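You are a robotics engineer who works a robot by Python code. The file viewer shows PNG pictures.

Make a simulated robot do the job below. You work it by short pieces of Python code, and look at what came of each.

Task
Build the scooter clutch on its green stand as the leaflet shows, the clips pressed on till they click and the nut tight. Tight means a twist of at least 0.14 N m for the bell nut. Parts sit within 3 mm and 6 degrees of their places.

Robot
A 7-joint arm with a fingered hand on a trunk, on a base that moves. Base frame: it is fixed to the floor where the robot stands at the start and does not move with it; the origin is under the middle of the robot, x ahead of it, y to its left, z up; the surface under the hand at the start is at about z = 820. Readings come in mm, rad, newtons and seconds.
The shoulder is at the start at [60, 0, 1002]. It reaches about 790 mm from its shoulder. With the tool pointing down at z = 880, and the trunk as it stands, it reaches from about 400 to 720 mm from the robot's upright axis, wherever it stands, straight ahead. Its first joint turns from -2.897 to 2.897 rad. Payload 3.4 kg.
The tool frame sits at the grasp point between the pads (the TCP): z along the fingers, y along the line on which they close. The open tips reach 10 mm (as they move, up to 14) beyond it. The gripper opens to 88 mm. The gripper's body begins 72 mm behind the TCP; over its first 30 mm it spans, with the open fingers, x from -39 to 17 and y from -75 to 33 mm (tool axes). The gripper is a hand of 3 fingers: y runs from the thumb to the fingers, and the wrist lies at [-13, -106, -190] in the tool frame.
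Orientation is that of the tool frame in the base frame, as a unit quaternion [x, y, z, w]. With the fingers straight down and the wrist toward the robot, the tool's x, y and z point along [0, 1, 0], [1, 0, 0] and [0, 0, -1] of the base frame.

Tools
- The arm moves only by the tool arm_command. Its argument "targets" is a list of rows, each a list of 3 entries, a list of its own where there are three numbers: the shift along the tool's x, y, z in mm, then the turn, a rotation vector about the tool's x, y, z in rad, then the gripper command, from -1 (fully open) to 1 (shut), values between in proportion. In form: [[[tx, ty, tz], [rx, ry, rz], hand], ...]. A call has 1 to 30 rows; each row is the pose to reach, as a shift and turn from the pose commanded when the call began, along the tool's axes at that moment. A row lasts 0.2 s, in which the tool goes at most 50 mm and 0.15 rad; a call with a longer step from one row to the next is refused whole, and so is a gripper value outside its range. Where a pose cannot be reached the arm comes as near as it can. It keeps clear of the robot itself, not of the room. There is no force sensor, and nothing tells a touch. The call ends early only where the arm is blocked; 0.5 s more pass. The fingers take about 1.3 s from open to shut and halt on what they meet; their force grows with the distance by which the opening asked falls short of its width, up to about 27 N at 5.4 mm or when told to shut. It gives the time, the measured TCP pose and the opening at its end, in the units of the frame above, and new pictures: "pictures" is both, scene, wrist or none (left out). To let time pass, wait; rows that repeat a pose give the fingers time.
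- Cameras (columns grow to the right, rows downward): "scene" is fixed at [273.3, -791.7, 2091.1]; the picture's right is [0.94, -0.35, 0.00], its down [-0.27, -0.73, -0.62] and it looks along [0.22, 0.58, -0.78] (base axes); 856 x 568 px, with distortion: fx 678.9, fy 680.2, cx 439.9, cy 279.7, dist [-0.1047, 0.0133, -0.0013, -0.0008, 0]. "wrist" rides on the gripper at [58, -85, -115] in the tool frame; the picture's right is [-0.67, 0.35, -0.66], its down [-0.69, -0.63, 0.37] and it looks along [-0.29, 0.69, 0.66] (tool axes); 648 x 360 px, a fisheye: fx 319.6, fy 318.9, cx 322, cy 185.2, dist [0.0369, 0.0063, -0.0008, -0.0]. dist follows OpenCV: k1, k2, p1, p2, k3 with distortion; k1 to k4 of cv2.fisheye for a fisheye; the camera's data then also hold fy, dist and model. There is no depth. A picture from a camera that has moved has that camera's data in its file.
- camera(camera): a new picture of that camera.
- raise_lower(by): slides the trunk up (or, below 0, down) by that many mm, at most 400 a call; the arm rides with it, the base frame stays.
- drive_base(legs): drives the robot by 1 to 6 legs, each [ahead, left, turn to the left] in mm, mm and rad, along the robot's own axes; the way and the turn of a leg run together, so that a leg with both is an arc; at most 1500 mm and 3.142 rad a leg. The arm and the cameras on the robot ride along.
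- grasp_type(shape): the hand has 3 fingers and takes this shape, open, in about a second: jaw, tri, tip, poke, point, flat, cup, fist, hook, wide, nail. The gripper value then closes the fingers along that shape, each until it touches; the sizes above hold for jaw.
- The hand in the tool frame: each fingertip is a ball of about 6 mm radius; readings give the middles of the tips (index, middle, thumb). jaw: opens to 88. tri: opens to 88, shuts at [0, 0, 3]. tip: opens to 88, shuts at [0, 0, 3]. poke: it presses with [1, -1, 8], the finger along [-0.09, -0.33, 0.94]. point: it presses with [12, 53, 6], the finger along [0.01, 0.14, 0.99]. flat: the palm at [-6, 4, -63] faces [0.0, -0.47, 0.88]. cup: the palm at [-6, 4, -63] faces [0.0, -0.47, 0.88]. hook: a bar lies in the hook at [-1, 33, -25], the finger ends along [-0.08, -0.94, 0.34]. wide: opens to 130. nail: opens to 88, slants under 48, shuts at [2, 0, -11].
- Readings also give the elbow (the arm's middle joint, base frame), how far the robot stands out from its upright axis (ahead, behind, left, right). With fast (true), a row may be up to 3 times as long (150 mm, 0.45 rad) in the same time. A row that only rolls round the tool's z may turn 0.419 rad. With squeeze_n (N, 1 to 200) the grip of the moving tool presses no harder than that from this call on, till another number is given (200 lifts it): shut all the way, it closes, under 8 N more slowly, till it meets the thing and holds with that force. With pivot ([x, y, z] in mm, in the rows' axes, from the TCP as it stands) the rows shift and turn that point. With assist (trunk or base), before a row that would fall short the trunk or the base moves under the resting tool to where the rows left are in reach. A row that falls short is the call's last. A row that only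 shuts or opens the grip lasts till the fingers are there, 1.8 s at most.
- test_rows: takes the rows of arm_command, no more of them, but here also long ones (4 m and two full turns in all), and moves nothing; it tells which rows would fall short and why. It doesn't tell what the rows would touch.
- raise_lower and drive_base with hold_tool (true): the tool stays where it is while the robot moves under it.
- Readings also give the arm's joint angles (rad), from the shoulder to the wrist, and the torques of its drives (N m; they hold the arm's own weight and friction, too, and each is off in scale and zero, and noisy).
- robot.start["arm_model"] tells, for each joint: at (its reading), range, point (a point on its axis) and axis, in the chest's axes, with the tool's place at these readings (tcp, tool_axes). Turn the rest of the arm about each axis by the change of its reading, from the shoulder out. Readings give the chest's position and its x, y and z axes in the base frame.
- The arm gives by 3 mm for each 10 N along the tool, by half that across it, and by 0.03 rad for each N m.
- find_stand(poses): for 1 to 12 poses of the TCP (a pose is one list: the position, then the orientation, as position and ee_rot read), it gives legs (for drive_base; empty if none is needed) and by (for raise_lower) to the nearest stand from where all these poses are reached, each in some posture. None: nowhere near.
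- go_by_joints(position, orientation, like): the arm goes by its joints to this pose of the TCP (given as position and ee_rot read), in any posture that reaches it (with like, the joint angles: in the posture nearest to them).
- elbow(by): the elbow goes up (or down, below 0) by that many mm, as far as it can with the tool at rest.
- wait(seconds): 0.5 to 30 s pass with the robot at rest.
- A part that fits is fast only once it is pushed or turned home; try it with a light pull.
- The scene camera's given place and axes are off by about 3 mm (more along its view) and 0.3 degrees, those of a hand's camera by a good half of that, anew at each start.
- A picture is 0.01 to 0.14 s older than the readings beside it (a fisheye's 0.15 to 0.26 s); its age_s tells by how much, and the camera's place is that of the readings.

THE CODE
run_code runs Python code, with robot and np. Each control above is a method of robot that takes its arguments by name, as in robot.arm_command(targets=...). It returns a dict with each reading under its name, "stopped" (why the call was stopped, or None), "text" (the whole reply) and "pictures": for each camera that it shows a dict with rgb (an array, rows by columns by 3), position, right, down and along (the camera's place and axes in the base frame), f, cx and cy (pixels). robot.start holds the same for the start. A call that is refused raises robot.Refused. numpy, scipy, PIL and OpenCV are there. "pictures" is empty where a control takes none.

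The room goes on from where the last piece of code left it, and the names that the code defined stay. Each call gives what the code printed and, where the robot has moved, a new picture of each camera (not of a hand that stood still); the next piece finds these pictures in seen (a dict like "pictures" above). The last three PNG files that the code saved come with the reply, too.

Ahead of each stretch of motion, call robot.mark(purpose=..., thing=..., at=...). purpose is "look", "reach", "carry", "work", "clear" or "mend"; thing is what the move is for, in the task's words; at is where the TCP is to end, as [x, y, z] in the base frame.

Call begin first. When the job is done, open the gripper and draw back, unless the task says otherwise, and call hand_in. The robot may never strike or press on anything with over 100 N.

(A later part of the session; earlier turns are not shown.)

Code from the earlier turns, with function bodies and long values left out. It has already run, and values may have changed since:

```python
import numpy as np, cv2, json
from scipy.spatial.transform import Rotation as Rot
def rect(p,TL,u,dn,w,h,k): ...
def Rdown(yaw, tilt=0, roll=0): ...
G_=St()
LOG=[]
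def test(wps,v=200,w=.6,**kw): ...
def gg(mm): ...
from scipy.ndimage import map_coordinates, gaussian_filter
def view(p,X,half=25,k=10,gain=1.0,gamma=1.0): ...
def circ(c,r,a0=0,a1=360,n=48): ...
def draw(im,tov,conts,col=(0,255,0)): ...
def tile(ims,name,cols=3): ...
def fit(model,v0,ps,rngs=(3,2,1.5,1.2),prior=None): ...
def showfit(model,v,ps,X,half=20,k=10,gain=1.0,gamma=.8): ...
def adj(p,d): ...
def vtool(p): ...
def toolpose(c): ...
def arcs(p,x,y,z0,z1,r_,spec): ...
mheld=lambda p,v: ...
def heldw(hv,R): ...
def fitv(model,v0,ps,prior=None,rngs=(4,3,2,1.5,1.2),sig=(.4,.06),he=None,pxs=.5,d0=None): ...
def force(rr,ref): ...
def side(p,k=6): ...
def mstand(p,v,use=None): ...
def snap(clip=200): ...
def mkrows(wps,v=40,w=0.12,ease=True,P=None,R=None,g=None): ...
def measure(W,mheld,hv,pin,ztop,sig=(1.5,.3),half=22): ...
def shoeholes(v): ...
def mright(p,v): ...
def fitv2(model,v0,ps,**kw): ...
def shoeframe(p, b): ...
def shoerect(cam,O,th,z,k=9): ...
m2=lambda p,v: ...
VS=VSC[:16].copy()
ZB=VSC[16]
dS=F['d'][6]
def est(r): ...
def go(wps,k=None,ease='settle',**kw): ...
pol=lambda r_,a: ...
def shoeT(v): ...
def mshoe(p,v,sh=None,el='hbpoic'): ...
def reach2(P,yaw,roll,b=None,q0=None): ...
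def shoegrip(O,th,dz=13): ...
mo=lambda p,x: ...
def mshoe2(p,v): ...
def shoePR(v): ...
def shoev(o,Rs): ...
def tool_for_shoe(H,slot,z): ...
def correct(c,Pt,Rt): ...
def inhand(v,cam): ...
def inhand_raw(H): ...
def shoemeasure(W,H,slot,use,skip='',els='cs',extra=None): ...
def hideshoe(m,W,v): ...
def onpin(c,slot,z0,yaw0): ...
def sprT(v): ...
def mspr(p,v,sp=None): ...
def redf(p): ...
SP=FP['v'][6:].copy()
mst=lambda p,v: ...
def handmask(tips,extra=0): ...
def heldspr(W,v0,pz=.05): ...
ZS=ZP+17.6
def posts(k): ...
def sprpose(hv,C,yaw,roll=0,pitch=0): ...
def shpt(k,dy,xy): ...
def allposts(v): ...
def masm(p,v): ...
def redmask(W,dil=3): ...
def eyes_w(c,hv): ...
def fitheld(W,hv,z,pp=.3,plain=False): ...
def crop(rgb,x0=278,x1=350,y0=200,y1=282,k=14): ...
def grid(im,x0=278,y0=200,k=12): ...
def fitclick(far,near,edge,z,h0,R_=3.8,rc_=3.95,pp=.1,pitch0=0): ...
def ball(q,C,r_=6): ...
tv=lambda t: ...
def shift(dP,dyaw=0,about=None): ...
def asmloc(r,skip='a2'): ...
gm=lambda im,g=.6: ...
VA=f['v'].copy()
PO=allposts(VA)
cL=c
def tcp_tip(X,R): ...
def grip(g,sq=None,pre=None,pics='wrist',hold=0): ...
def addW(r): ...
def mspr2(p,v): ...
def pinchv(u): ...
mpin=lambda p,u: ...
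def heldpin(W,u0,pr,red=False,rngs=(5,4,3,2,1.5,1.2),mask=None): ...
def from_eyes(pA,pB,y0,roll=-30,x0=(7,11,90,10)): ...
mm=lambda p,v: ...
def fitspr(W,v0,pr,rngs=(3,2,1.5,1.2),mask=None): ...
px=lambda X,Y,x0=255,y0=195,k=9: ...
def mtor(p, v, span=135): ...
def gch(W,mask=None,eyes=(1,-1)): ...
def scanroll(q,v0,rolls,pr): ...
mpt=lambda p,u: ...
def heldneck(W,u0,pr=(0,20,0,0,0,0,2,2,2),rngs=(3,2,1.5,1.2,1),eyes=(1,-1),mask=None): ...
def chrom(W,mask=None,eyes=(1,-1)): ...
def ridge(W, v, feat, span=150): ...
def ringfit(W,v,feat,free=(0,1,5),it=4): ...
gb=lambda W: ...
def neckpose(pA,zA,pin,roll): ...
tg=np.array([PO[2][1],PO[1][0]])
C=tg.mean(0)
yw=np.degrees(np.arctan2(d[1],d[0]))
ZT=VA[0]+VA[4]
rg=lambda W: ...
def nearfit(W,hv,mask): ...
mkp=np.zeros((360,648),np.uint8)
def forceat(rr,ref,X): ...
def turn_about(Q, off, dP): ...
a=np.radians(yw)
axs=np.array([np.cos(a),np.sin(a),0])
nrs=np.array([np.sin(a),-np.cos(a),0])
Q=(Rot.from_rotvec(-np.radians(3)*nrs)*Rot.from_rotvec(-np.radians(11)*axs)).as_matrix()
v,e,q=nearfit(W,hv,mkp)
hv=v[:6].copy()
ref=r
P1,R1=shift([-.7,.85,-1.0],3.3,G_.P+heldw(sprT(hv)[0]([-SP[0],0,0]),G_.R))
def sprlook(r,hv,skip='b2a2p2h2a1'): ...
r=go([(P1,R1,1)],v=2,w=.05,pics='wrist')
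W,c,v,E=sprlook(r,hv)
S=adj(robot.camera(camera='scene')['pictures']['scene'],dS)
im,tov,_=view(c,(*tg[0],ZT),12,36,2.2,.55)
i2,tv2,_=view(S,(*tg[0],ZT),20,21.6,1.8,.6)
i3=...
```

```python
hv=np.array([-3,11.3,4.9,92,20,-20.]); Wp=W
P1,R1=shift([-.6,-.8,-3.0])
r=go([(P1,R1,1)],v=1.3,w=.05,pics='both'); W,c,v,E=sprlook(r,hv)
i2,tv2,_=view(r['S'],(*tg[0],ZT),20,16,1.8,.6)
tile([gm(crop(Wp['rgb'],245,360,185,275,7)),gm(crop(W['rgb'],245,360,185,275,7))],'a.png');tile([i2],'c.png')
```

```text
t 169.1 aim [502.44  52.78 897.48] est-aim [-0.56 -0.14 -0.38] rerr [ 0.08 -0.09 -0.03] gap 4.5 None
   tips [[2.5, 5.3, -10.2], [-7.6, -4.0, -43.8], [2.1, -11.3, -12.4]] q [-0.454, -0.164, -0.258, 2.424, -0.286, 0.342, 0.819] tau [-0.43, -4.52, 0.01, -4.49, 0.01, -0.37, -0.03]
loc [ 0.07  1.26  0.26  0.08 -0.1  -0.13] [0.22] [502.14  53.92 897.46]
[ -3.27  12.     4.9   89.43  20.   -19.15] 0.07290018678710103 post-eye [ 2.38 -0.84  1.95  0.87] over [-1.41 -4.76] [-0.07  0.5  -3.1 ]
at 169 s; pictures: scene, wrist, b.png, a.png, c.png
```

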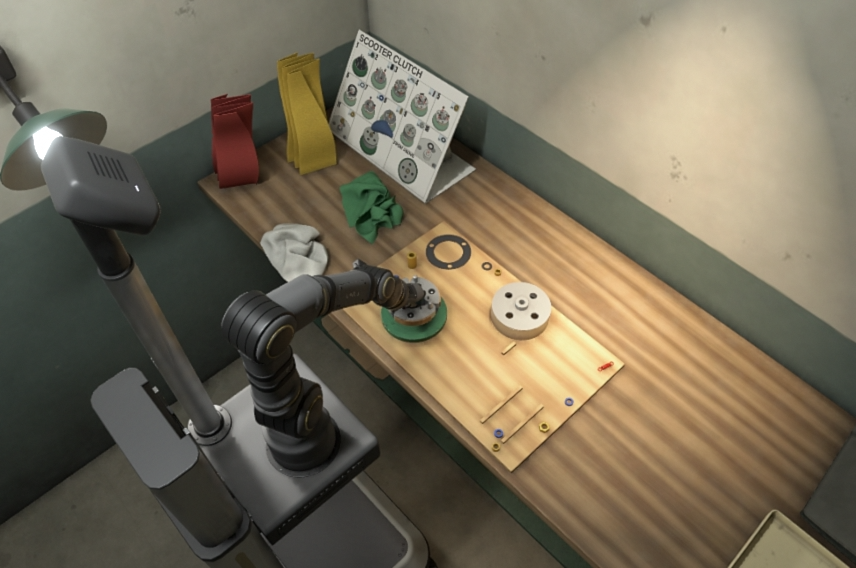

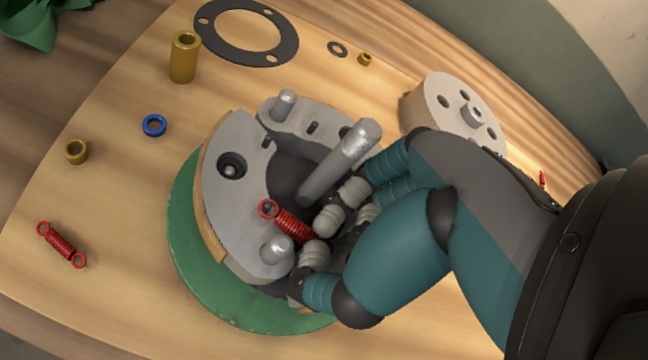

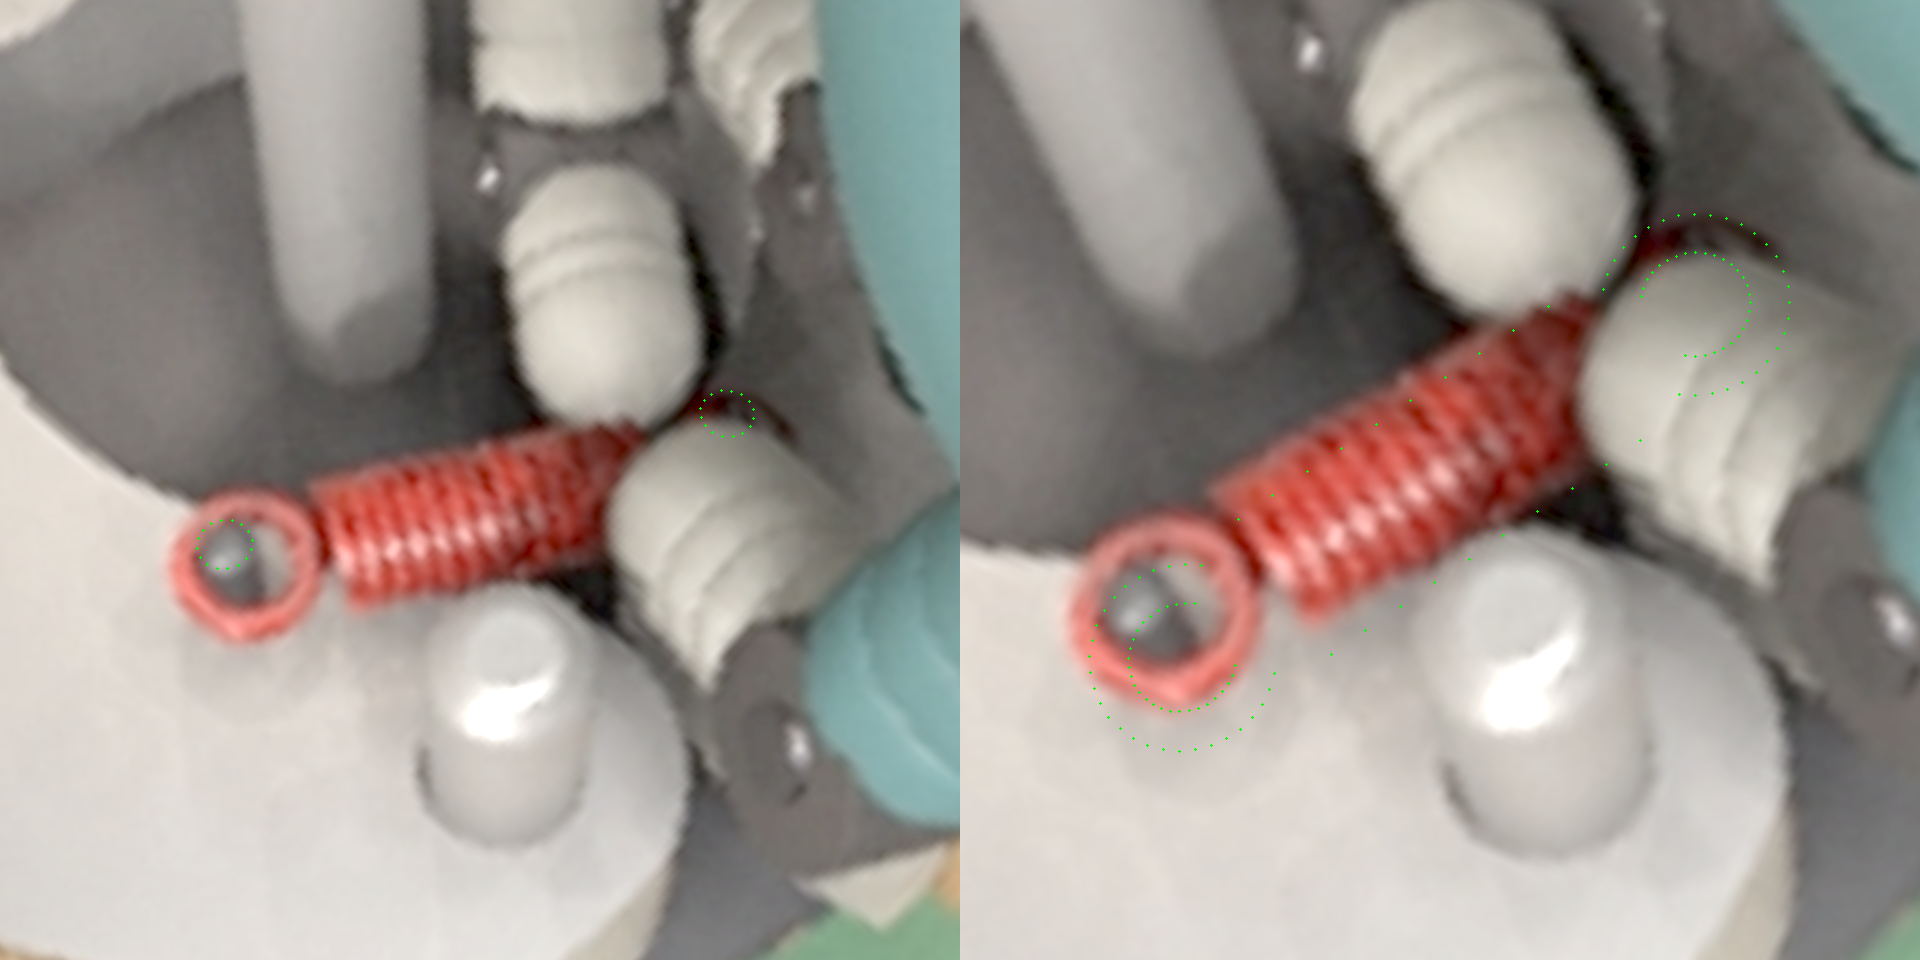

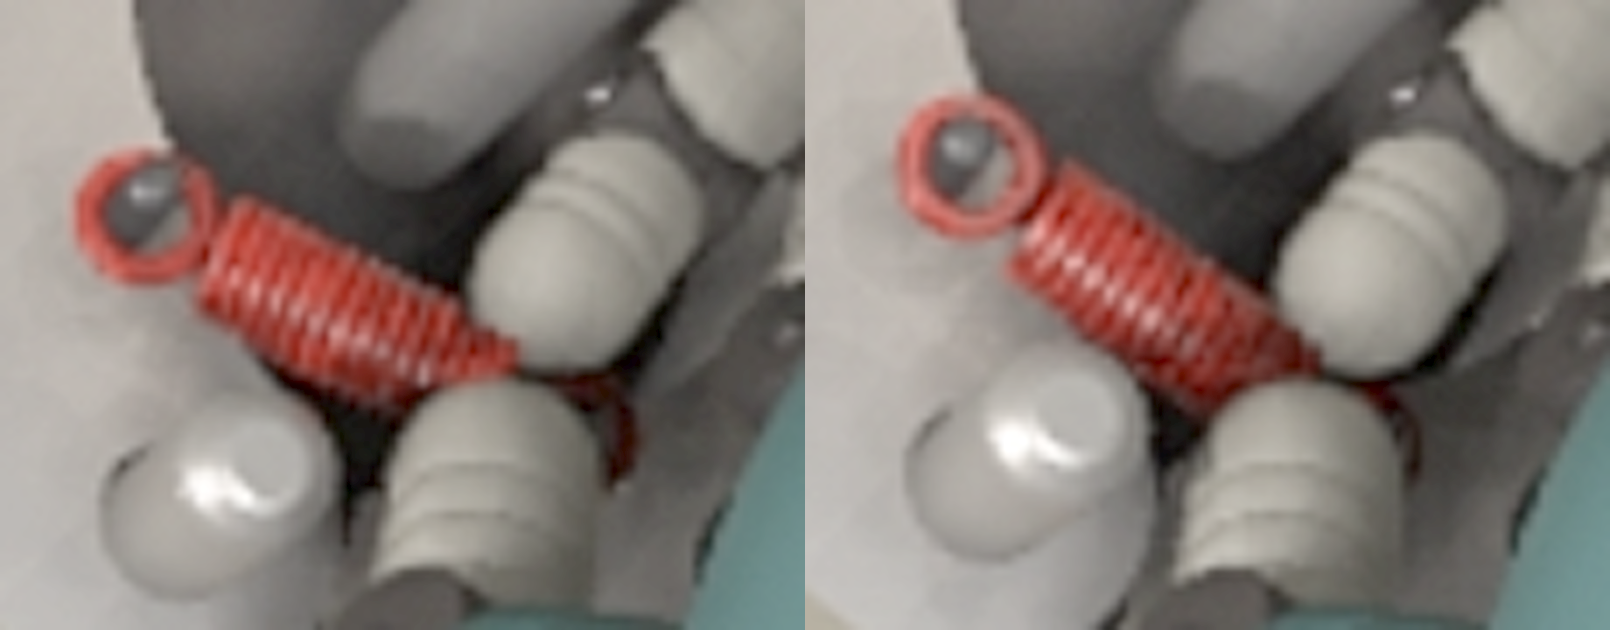

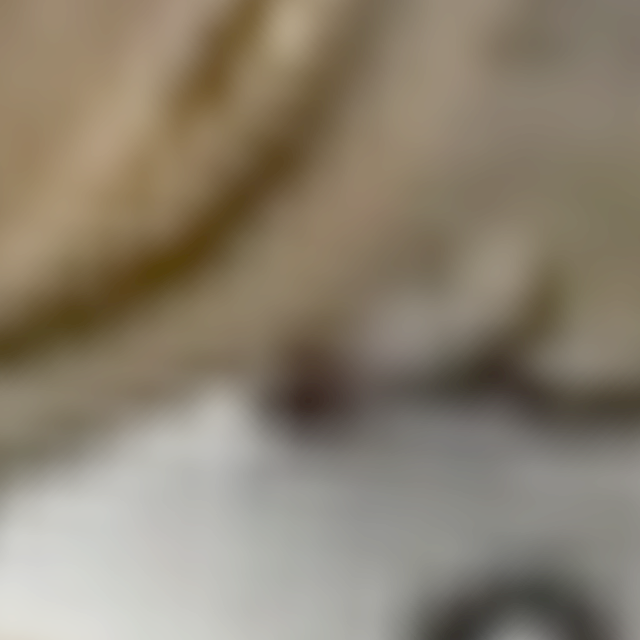

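```python
robot.mark(purpose='clear',thing='spring',at=G_.P.tolist())
r=grip(gg(14),None,pre=[.3,.8,0],hold=2,pics='both'); W=r['W']; c=asmloc(r,'a2p2h2a1b2')
im,tov,_=view(c,(*tg.mean(0),ZS+8),30,16,1.5,.6); tile([im],'a.png')
```

```text
t 170.6 gap 14.8 tips [[2.2, 12.6, -9.3], [-7.7, -3.2, -40.7], [2.1, -14.1, -12.1]] None
loc [ 0.28  0.98  0.22  0.07 -0.11 -0.2 ] [0.19] [503.19  55.15 896.62]
at 171 s; pictures: scene, wrist, a.png
```

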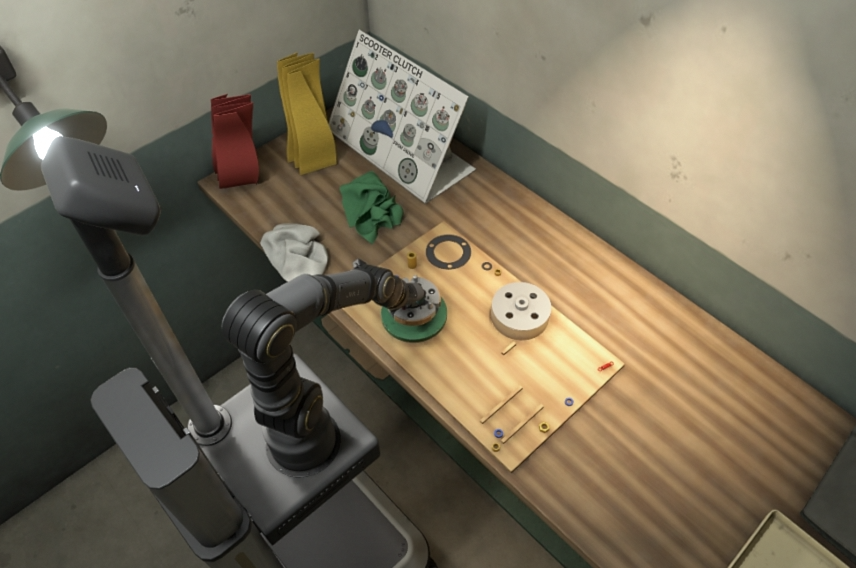

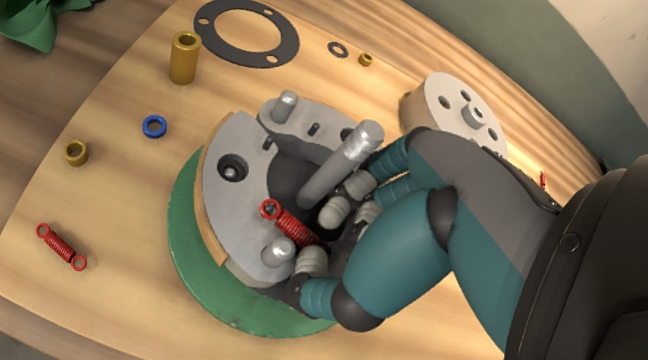

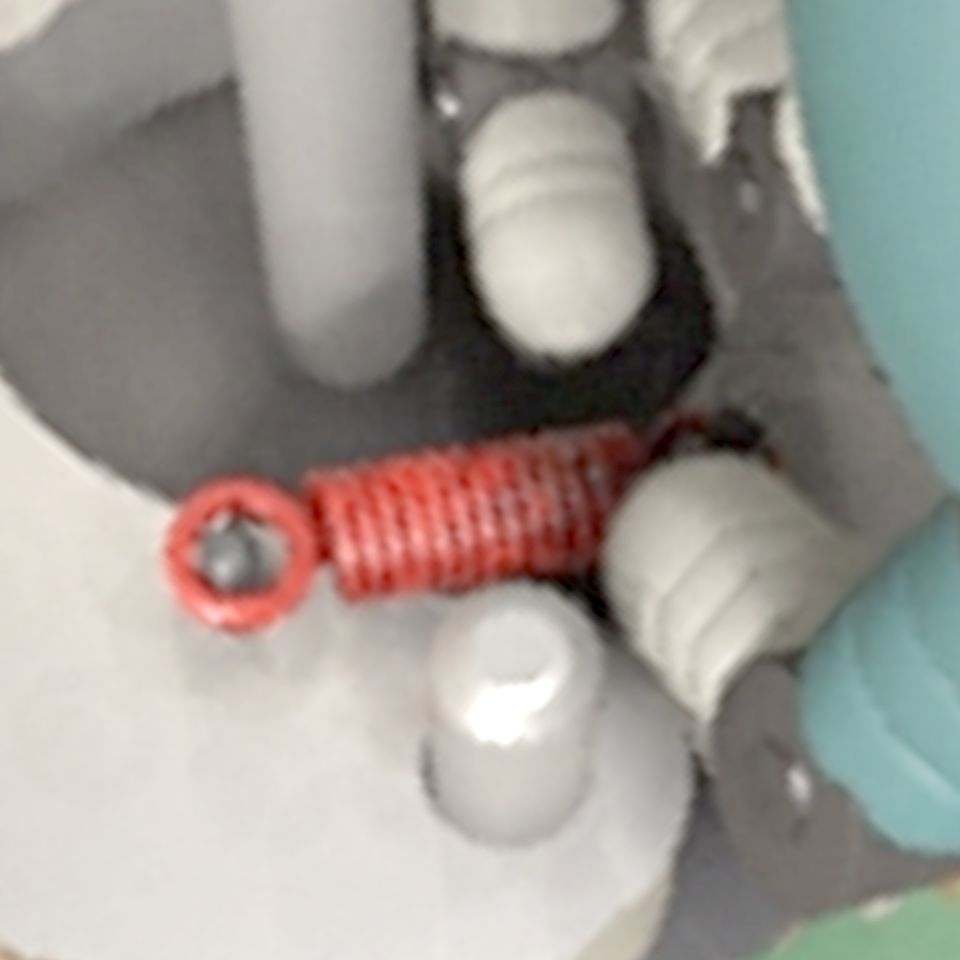

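```python
def topview(cam,k,z,half=26,kk=17,gain=1.3):
    pp=np.array([PO[k][0],PO[(k+1)%3][1]]); Cc=pp.mean(0); u=pp[1]-pp[0]; u/=np.linalg.norm(u); dn=np.array([u[1],-u[0]])
    TL=np.r_[Cc-half*u-half*dn,z]; im=rect(cam,TL,np.r_[u,0],np.r_[dn,0],2*half,2*half,kk); im=(np.clip(im/255.*gain,0,1)**.7*255).astype(np.uint8)
    o=lambda x,y:(int((x+half)*kk),int((y+half)*kk))
    cv2.rectangle(im,o(-10.4,-3.9),o(10.4,3.9),(0,255,0),1); cv2.line(im,o(-10.4,0),o(10.4,0),(0,255,0),1)
    for s in(-1,1): cv2.circle(im,o(s*15.57,0),int(4.75*kk),(0,255,0),1)
    return im
cams=[]
for rr in LOG[-25:]:
    if 'W' in rr and abs(rr['clock']-134.8)<.2: cams.append(asmloc(rr,'a2'))
    if 'W' in rr and abs(rr['clock']-163.9)<.2: cams.append(asmloc(rr,'b2a2p2h2'))
tile([topview(cams[0],0,VA[0]),topview(cams[1],0,VA[0]),topview(cams[0],2,VA[0]),topview(c,1,VA[0])],'a.png',2)
```

```text
loc [ 2.01  0.33  0.53 -0.11 -0.17 -0.21] [0.34] [498.66  63.23 907.82]
loc [-0.12  1.82  1.44  0.08 -0.17 -0.04] [0.21] [501.5   55.78 907.58]
at 171 s; pictures: a.png
```

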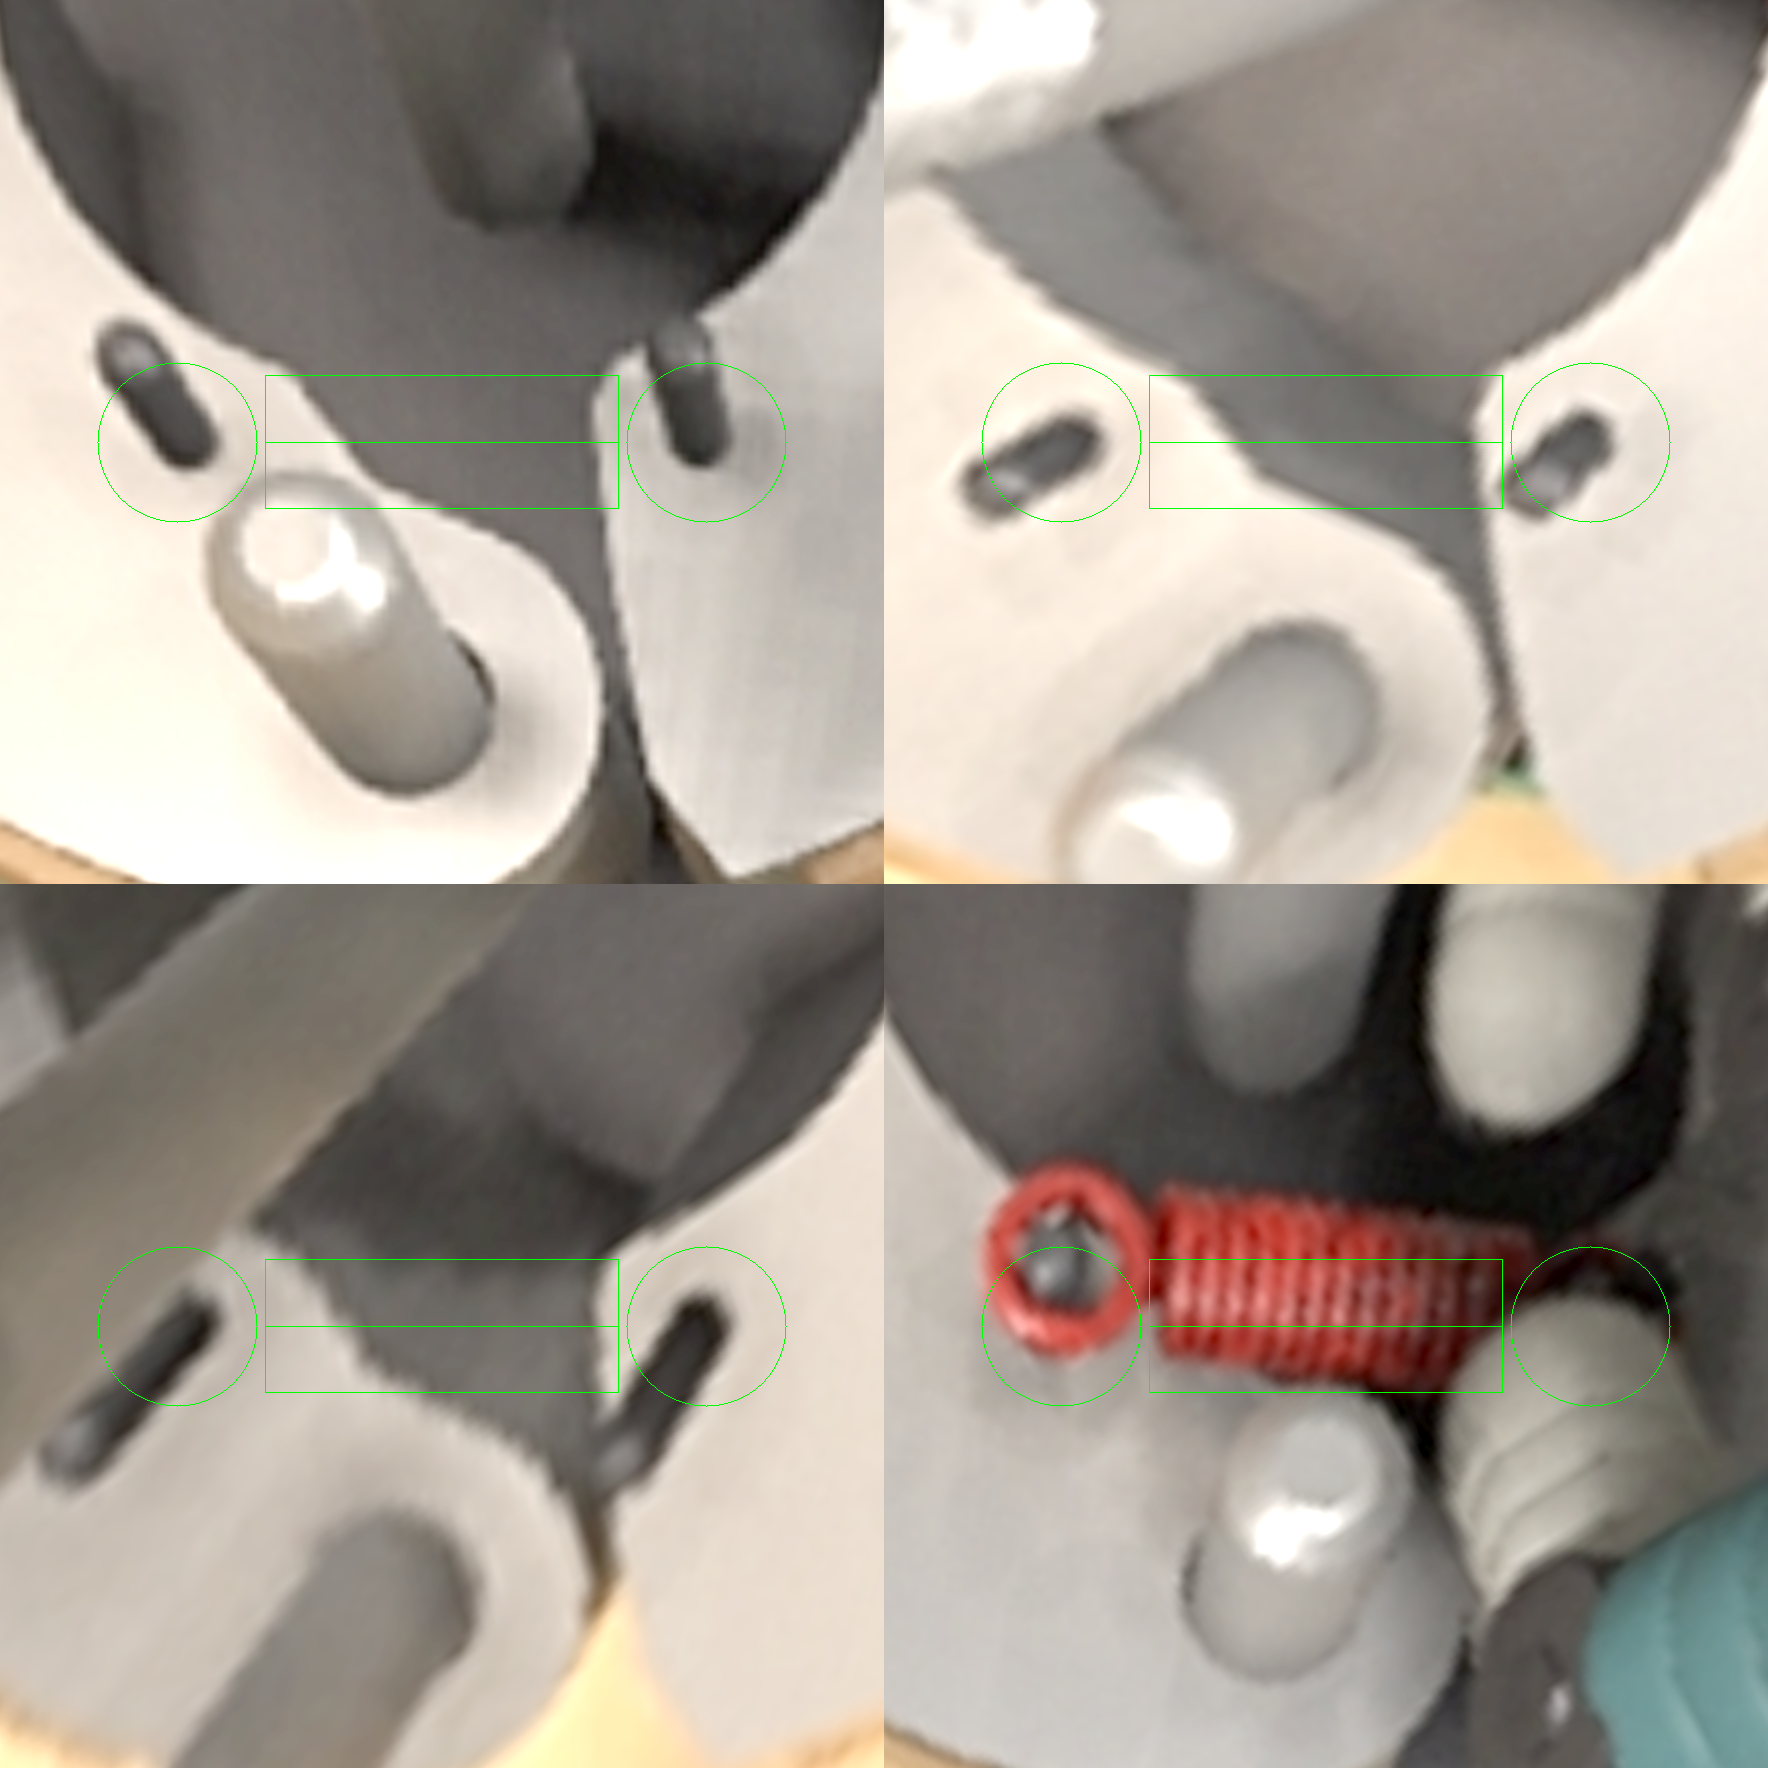

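```python
c1=c; P0=G_.P.copy(); Rl=Rdown(-25,0,0); Pl=np.array([503,38,925.])
print(test([(P0+[0,-2,14],None),(Pl,Rl)]))
robot.mark(purpose='clear',thing='spring',at=Pl.tolist())
r=go([(P0+[0,-1.5,12],None,None,8),(P0+[0,-8,24],Rdown(-3,0,10),None,14),(Pl,Rl,None,14)],w=.14,pics='both'); W=r['W']; c=asmloc(r,'a2p2h2a1b2')
tile([view(c,(*tg.mean(0),ZS+5),28,17,1.4,.6)[0],view(r['S'],(*tg.mean(0),ZS+5),28,17,1.4,.6)[0]],'a.png')
```

```text
every row is in reach
fingertips at the last pose, as now bent (base frame): [[516.0, 34.0, 934.0], [498.0, 33.0, 964.0], [492.0, 46.0, 936.0]]
t 172.6 aim [503.  38. 925.] est-aim [ 0.76 -0.29 -2.35] rerr [-0.03  0.25 -0.16] gap 14.9 None
   tips [[2.2, 12.6, -9.3], [-7.7, -3.2, -40.7], [2.1, -14.1, -12.1]] q [-0.243, -0.073, 0.236, 2.251, -0.773, 0.946, 1.782] tau [-0.44, -5.29, -0.45, -4.71, -0.23, 0.03, 0.04]
loc [-1.26  1.23  1.77  0.18 -0.26  0.55] [0.26] [503.88  39.82 924.38]
at 173 s; pictures: scene, wrist, a.png
```

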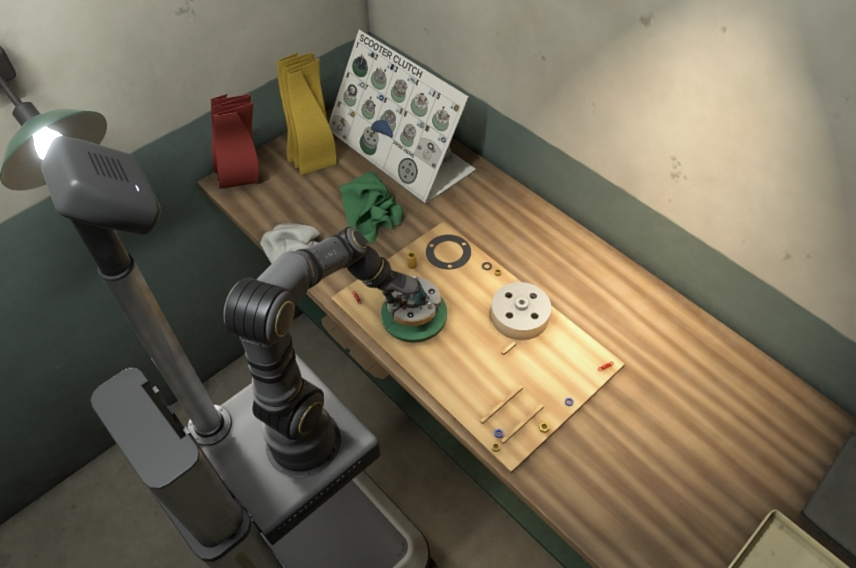

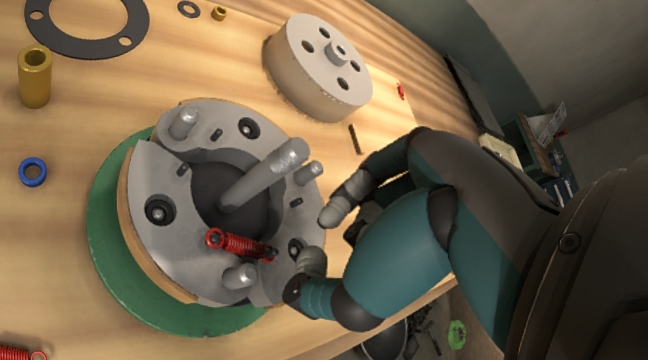

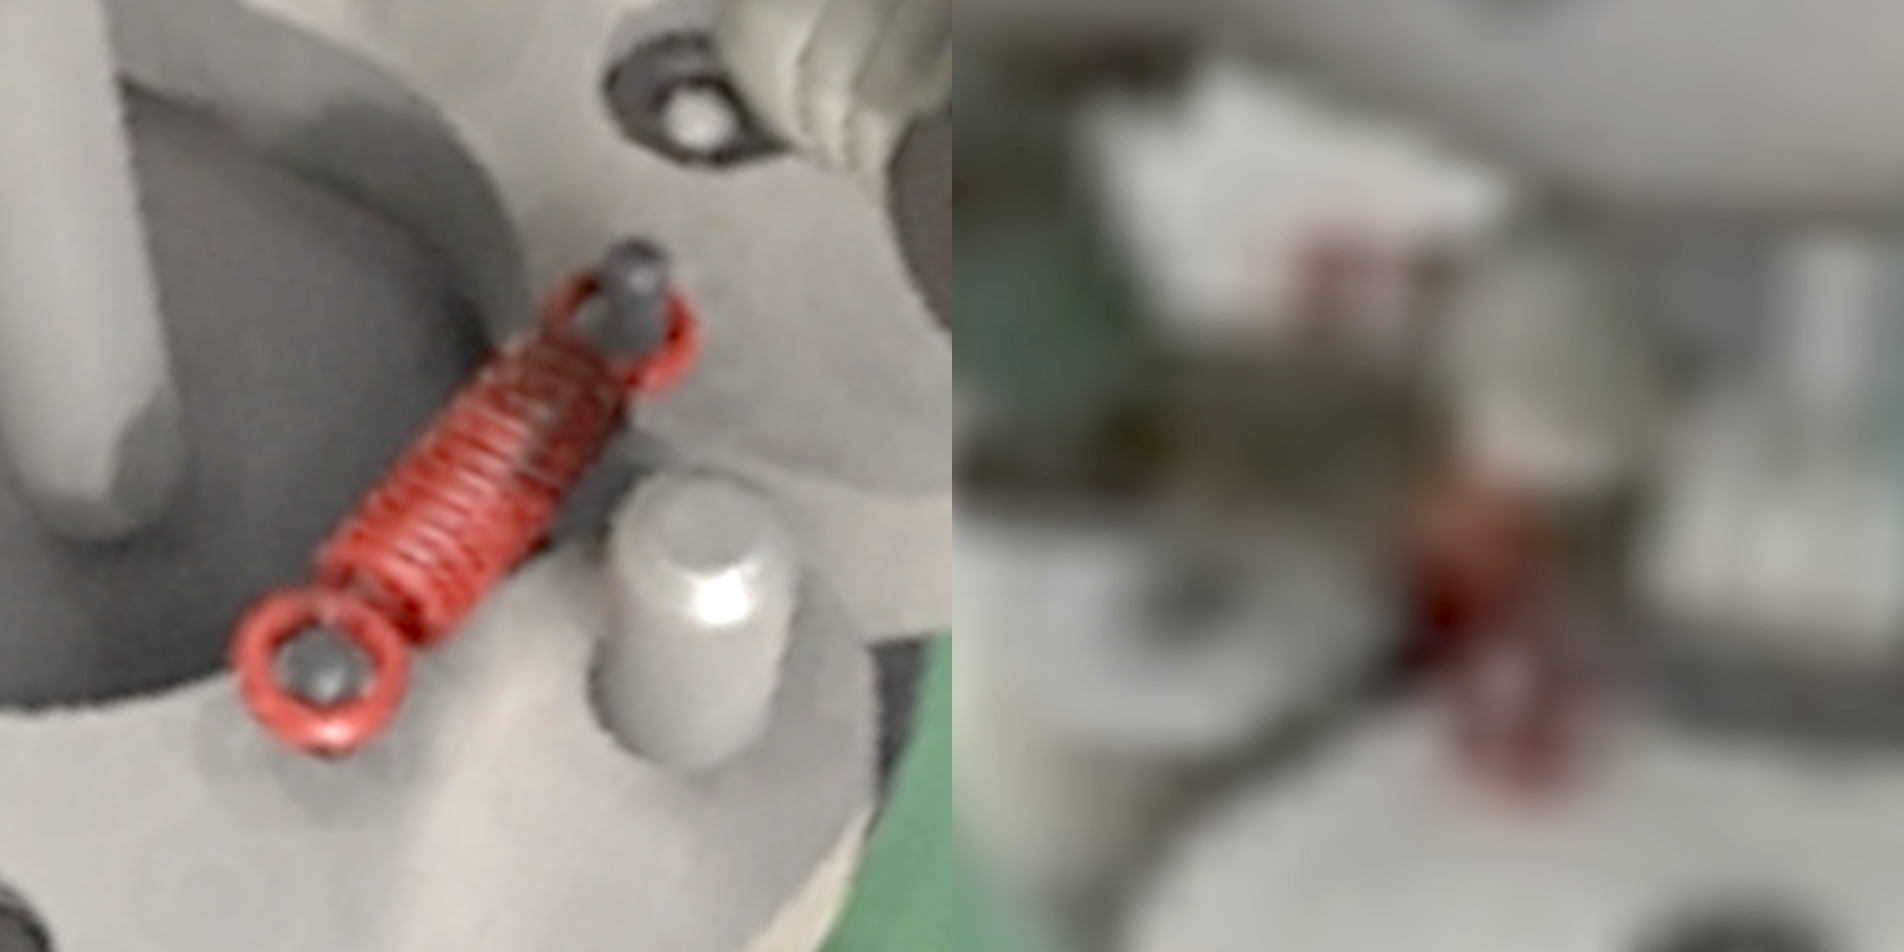

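```python
c2=c
for cc,sk in((c1,'a2p2h2a1b2'),(c2,'a1p2h2')): cc['skip']=sk; cc['mask']=cc['hmask']|redmask(cc,3)
f=fitv(masm,VA,[c1,c2],prior=[2,.5,.5,.5,3,10,10,10,10,10]+[3]*6,sig=(2.5,.3),rngs=(3,2,1.5,1.2)); print(f['v'],f['d'],f['med']); VA=f['v'].copy(); PO=allposts(VA); print(np.array(PO).reshape(-1,2)); c1,c2=f['cams']
tg=np.array([PO[2][1],PO[1][0]]); print(np.linalg.norm(tg[0]-tg[1]))
qs=[]
for cc in (c1,c2):
    q=dict(cc); q['_f']=gaussian_filter(np.repeat(rg(cc)[...,None].clip(0,.6)*170,3,2),(.3,.3,0)); q['mask']=handmask(r['fingertips'],0); qs.append(q)
v0=np.r_[tg.mean(0),ZS+4.5,97,-12,-10,3.75,1.1,4.2]
vv,e=fit(mtor,v0,qs,rngs=(3,2,1.5,1.2,1),prior=[0,0,0,0,0,0,3,1,1]); E=sprT(vv[:6])[0]([[-SP[0],0,0],[SP[0],0,0]]); print(vv,e,'eye-post',(E[:,:2]-tg).ravel(),'h',E[:,2]-VA[0])
tile(showfit(mtor,vv,[c1,c2],vv[:3],24,20,1.4,.6),'a.png')
```

```text
[899.45  -0.52  -0.52   1.83   8.51   1.79  34.06 -24.22  34.12 -89.26   0.01   0.02   0.67   0.17   0.17  -0.17] [[-0.26  0.08 -0.04 -0.03 -0.03 -0.07]
 [-0.23 -0.51 -0.07  0.13 -0.04  0.18]] [0.22 0.2 ]
[[556.24  90.72]
 [560.86  54.35]
 [499.15  80.36]
 [528.34 102.54]
 [536.47  34.44]
 [502.11  47.23]]
33.2583636112524
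[500.95  64.03 903.95  93.83  -6.81  -7.45   3.86   1.35   4.67] 0.2164977948105327 eye-post [-0.13  1.37  0.76 -0.91] h [2.66 6.35]
at 173 s; pictures: a.png
```

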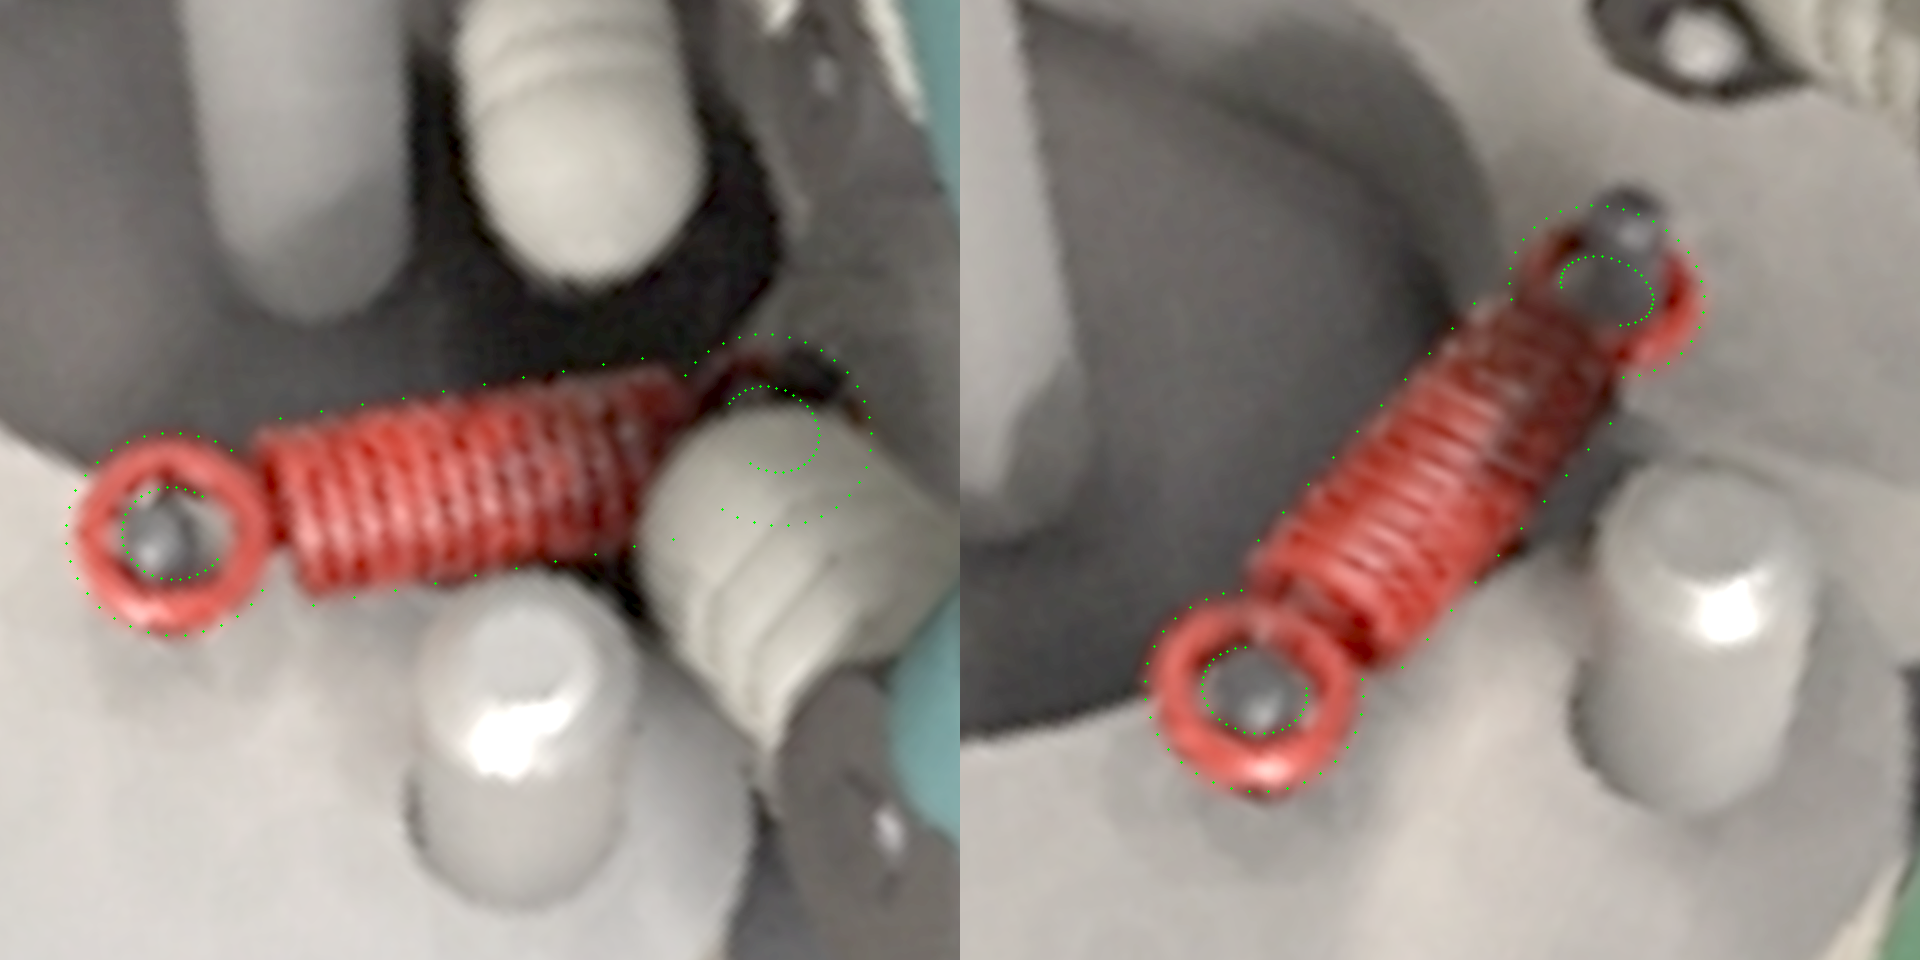

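```python
SPR1=vv.copy()
qs=[gch(cc,np.zeros((360,648),np.uint8)) for cc in (cL,cams[1],c1)]
s1,e=fit(mtor,np.r_[422.8,160.8,ZB+3.9,96.7,0,0,3.75,1,4.05],qs,rngs=(4,3,2,1.5,1.2),prior=[0,0,.1,0,20,0,3,1,1]); print(s1,e)
tile(showfit(mtor,s1,qs,s1[:3],40,8,1.1,.8),'a.png')
Rg=Rdown(s1[3]-90,5,17); print(Rg)
TIP=np.array([2.2,-1.8,-11.5]); Gp=sprT(s1[:6])[0]([-8.7,0,0]); Pg=tcp_tip([Gp[0],Gp[1],ZB+5],Rg); print(Pg,Rg@np.array([2.2,14,-9.7]),Rg@np.array([2,-15,-12]))
wps=[([470,60,940],Rdown(-10,2,8),gg(17)),([432,130,900],Rg,None),(Pg+[0,0,16],Rg,None,25),(Pg,Rg,None,8)]
print(test(wps))
```

```text
[422.8  160.72 837.27  96.72  -0.    -2.12   4.88   0.     4.2 ] 0.17320146788151425
[[-0.11  0.99  0.05]
 [ 0.95  0.09  0.3 ]
 [ 0.29  0.08 -0.95]]
[426.45 153.6  826.83] [13.14  0.46 11.05] [-15.74  -3.06  10.77]
every row is in reach
fingertips at the last pose, as now bent (base frame): [[438.0, 154.0, 838.0], [422.0, 135.0, 863.0], [412.0, 150.0, 838.0]]
at 173 s; pictures: scene, wrist, a.png
```

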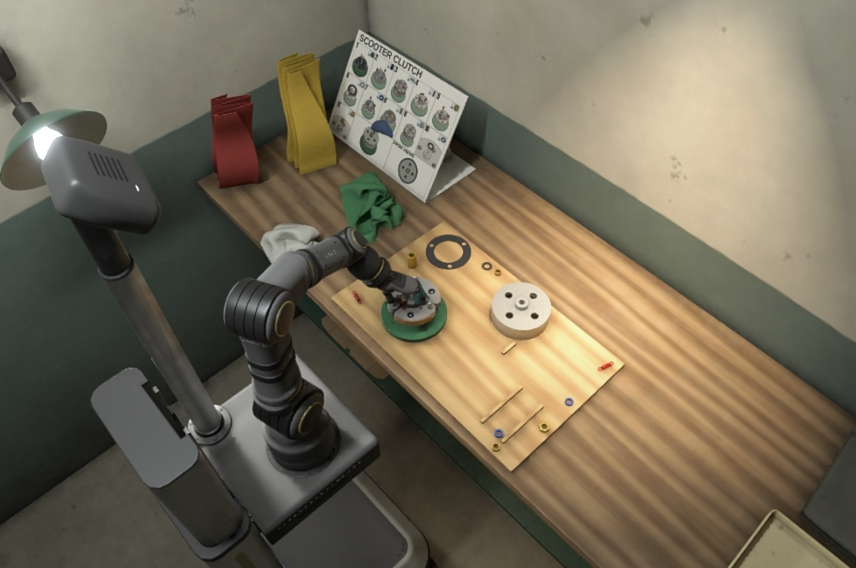

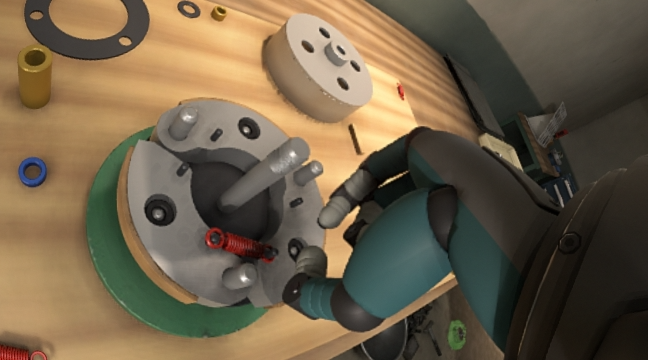

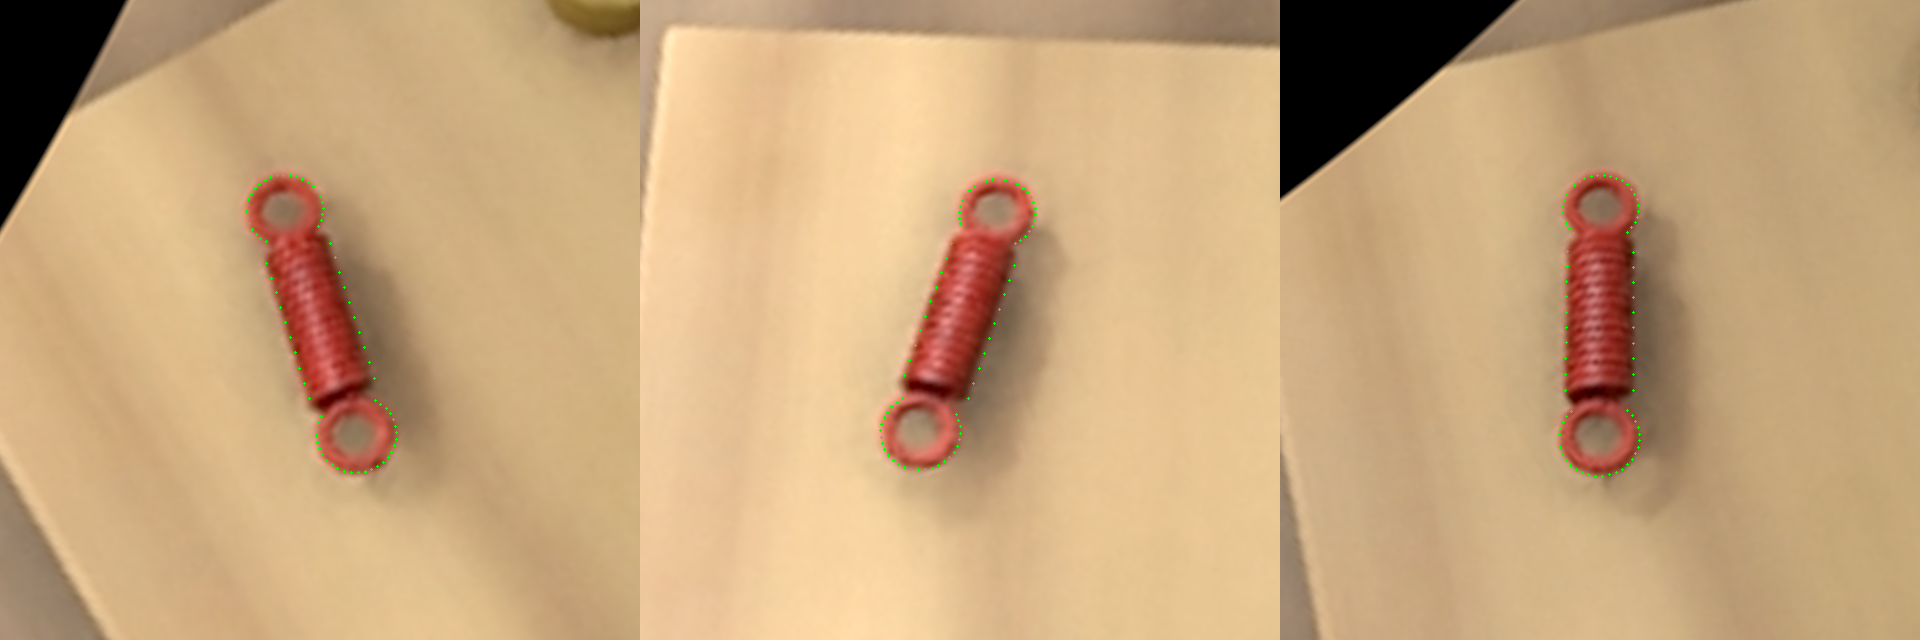

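```python
def sprgrasp(s,sg=8.7,tilt=5,roll=17,h=5):
    Rg=Rdown(s[3]-90,tilt,roll); y=Rg[:,1]; Rg=Rot.from_euler('z',s[3]-90-np.degrees(np.arctan2(y[1],y[0])),degrees=True).as_matrix()@Rg
    Gp=sprT([*s[:4],0,0])[0]([-sg,0,0]); return tcp_tip([Gp[0],Gp[1],s[2]-3.9+h],Rg),Rg
Pg,Rg=sprgrasp(s1)
wps=[([475,50,940],Rdown(-15,2,6),gg(18),25),([434,130,900],Rg,None),(Pg+[0,-1,14],Rg,None,25)]
robot.mark(purpose='reach',thing='spring',at=Pg.tolist())
r=go(wps,pics='wrist'); W=r['W']
def sprsee(r,s,rngs=(5,4,3,2,1.5,1.2)):
    W=r['W']; q=chrom(W,W['mask']); v,e=fit(mtor,np.r_[s[:6],3.75,1.1,4.1],[q],rngs=rngs,prior=[0,0,20,0,20,20,8,8,8]); print(v,e)
    Pe,Re=toolpose(W); Rs=sprT(v[:6])[1]; print('tips',[Rs.T@(Pe+Re@np.array(r['fingertips'][t])-v[:3]) for t in (0,2)])
    tile(showfit(mtor,v,[W],v[:3],26,16,1.2,.7),'a.png'); return v[:6]
sb=sprsee(r,[*s1[:4],0,0])
```

```text
t 174.9 aim [426.41 152.67 840.92] est-aim [-1.89  2.39 -0.36] rerr [-0.07  0.17 -0.12] gap 17.6 None
   tips [[2.0, 15.7, -9.9], [-7.7, -3.2, -40.7], [1.2, -14.6, -11.3]] q [-0.222, 0.099, 0.559, 2.517, -1.766, 0.534, 2.749] tau [-0.66, -5.33, 0.11, -3.53, -0.22, 0.23, 0.03]
[418.84 161.35 837.27  93.17   0.     0.     3.73   0.45   4.09] 0.006979555578756561
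tips [array([ -6.67, -20.21,  14.56]), array([-9.67,  9.96, 13.26])]
at 175 s; pictures: scene, wrist, a.png
```

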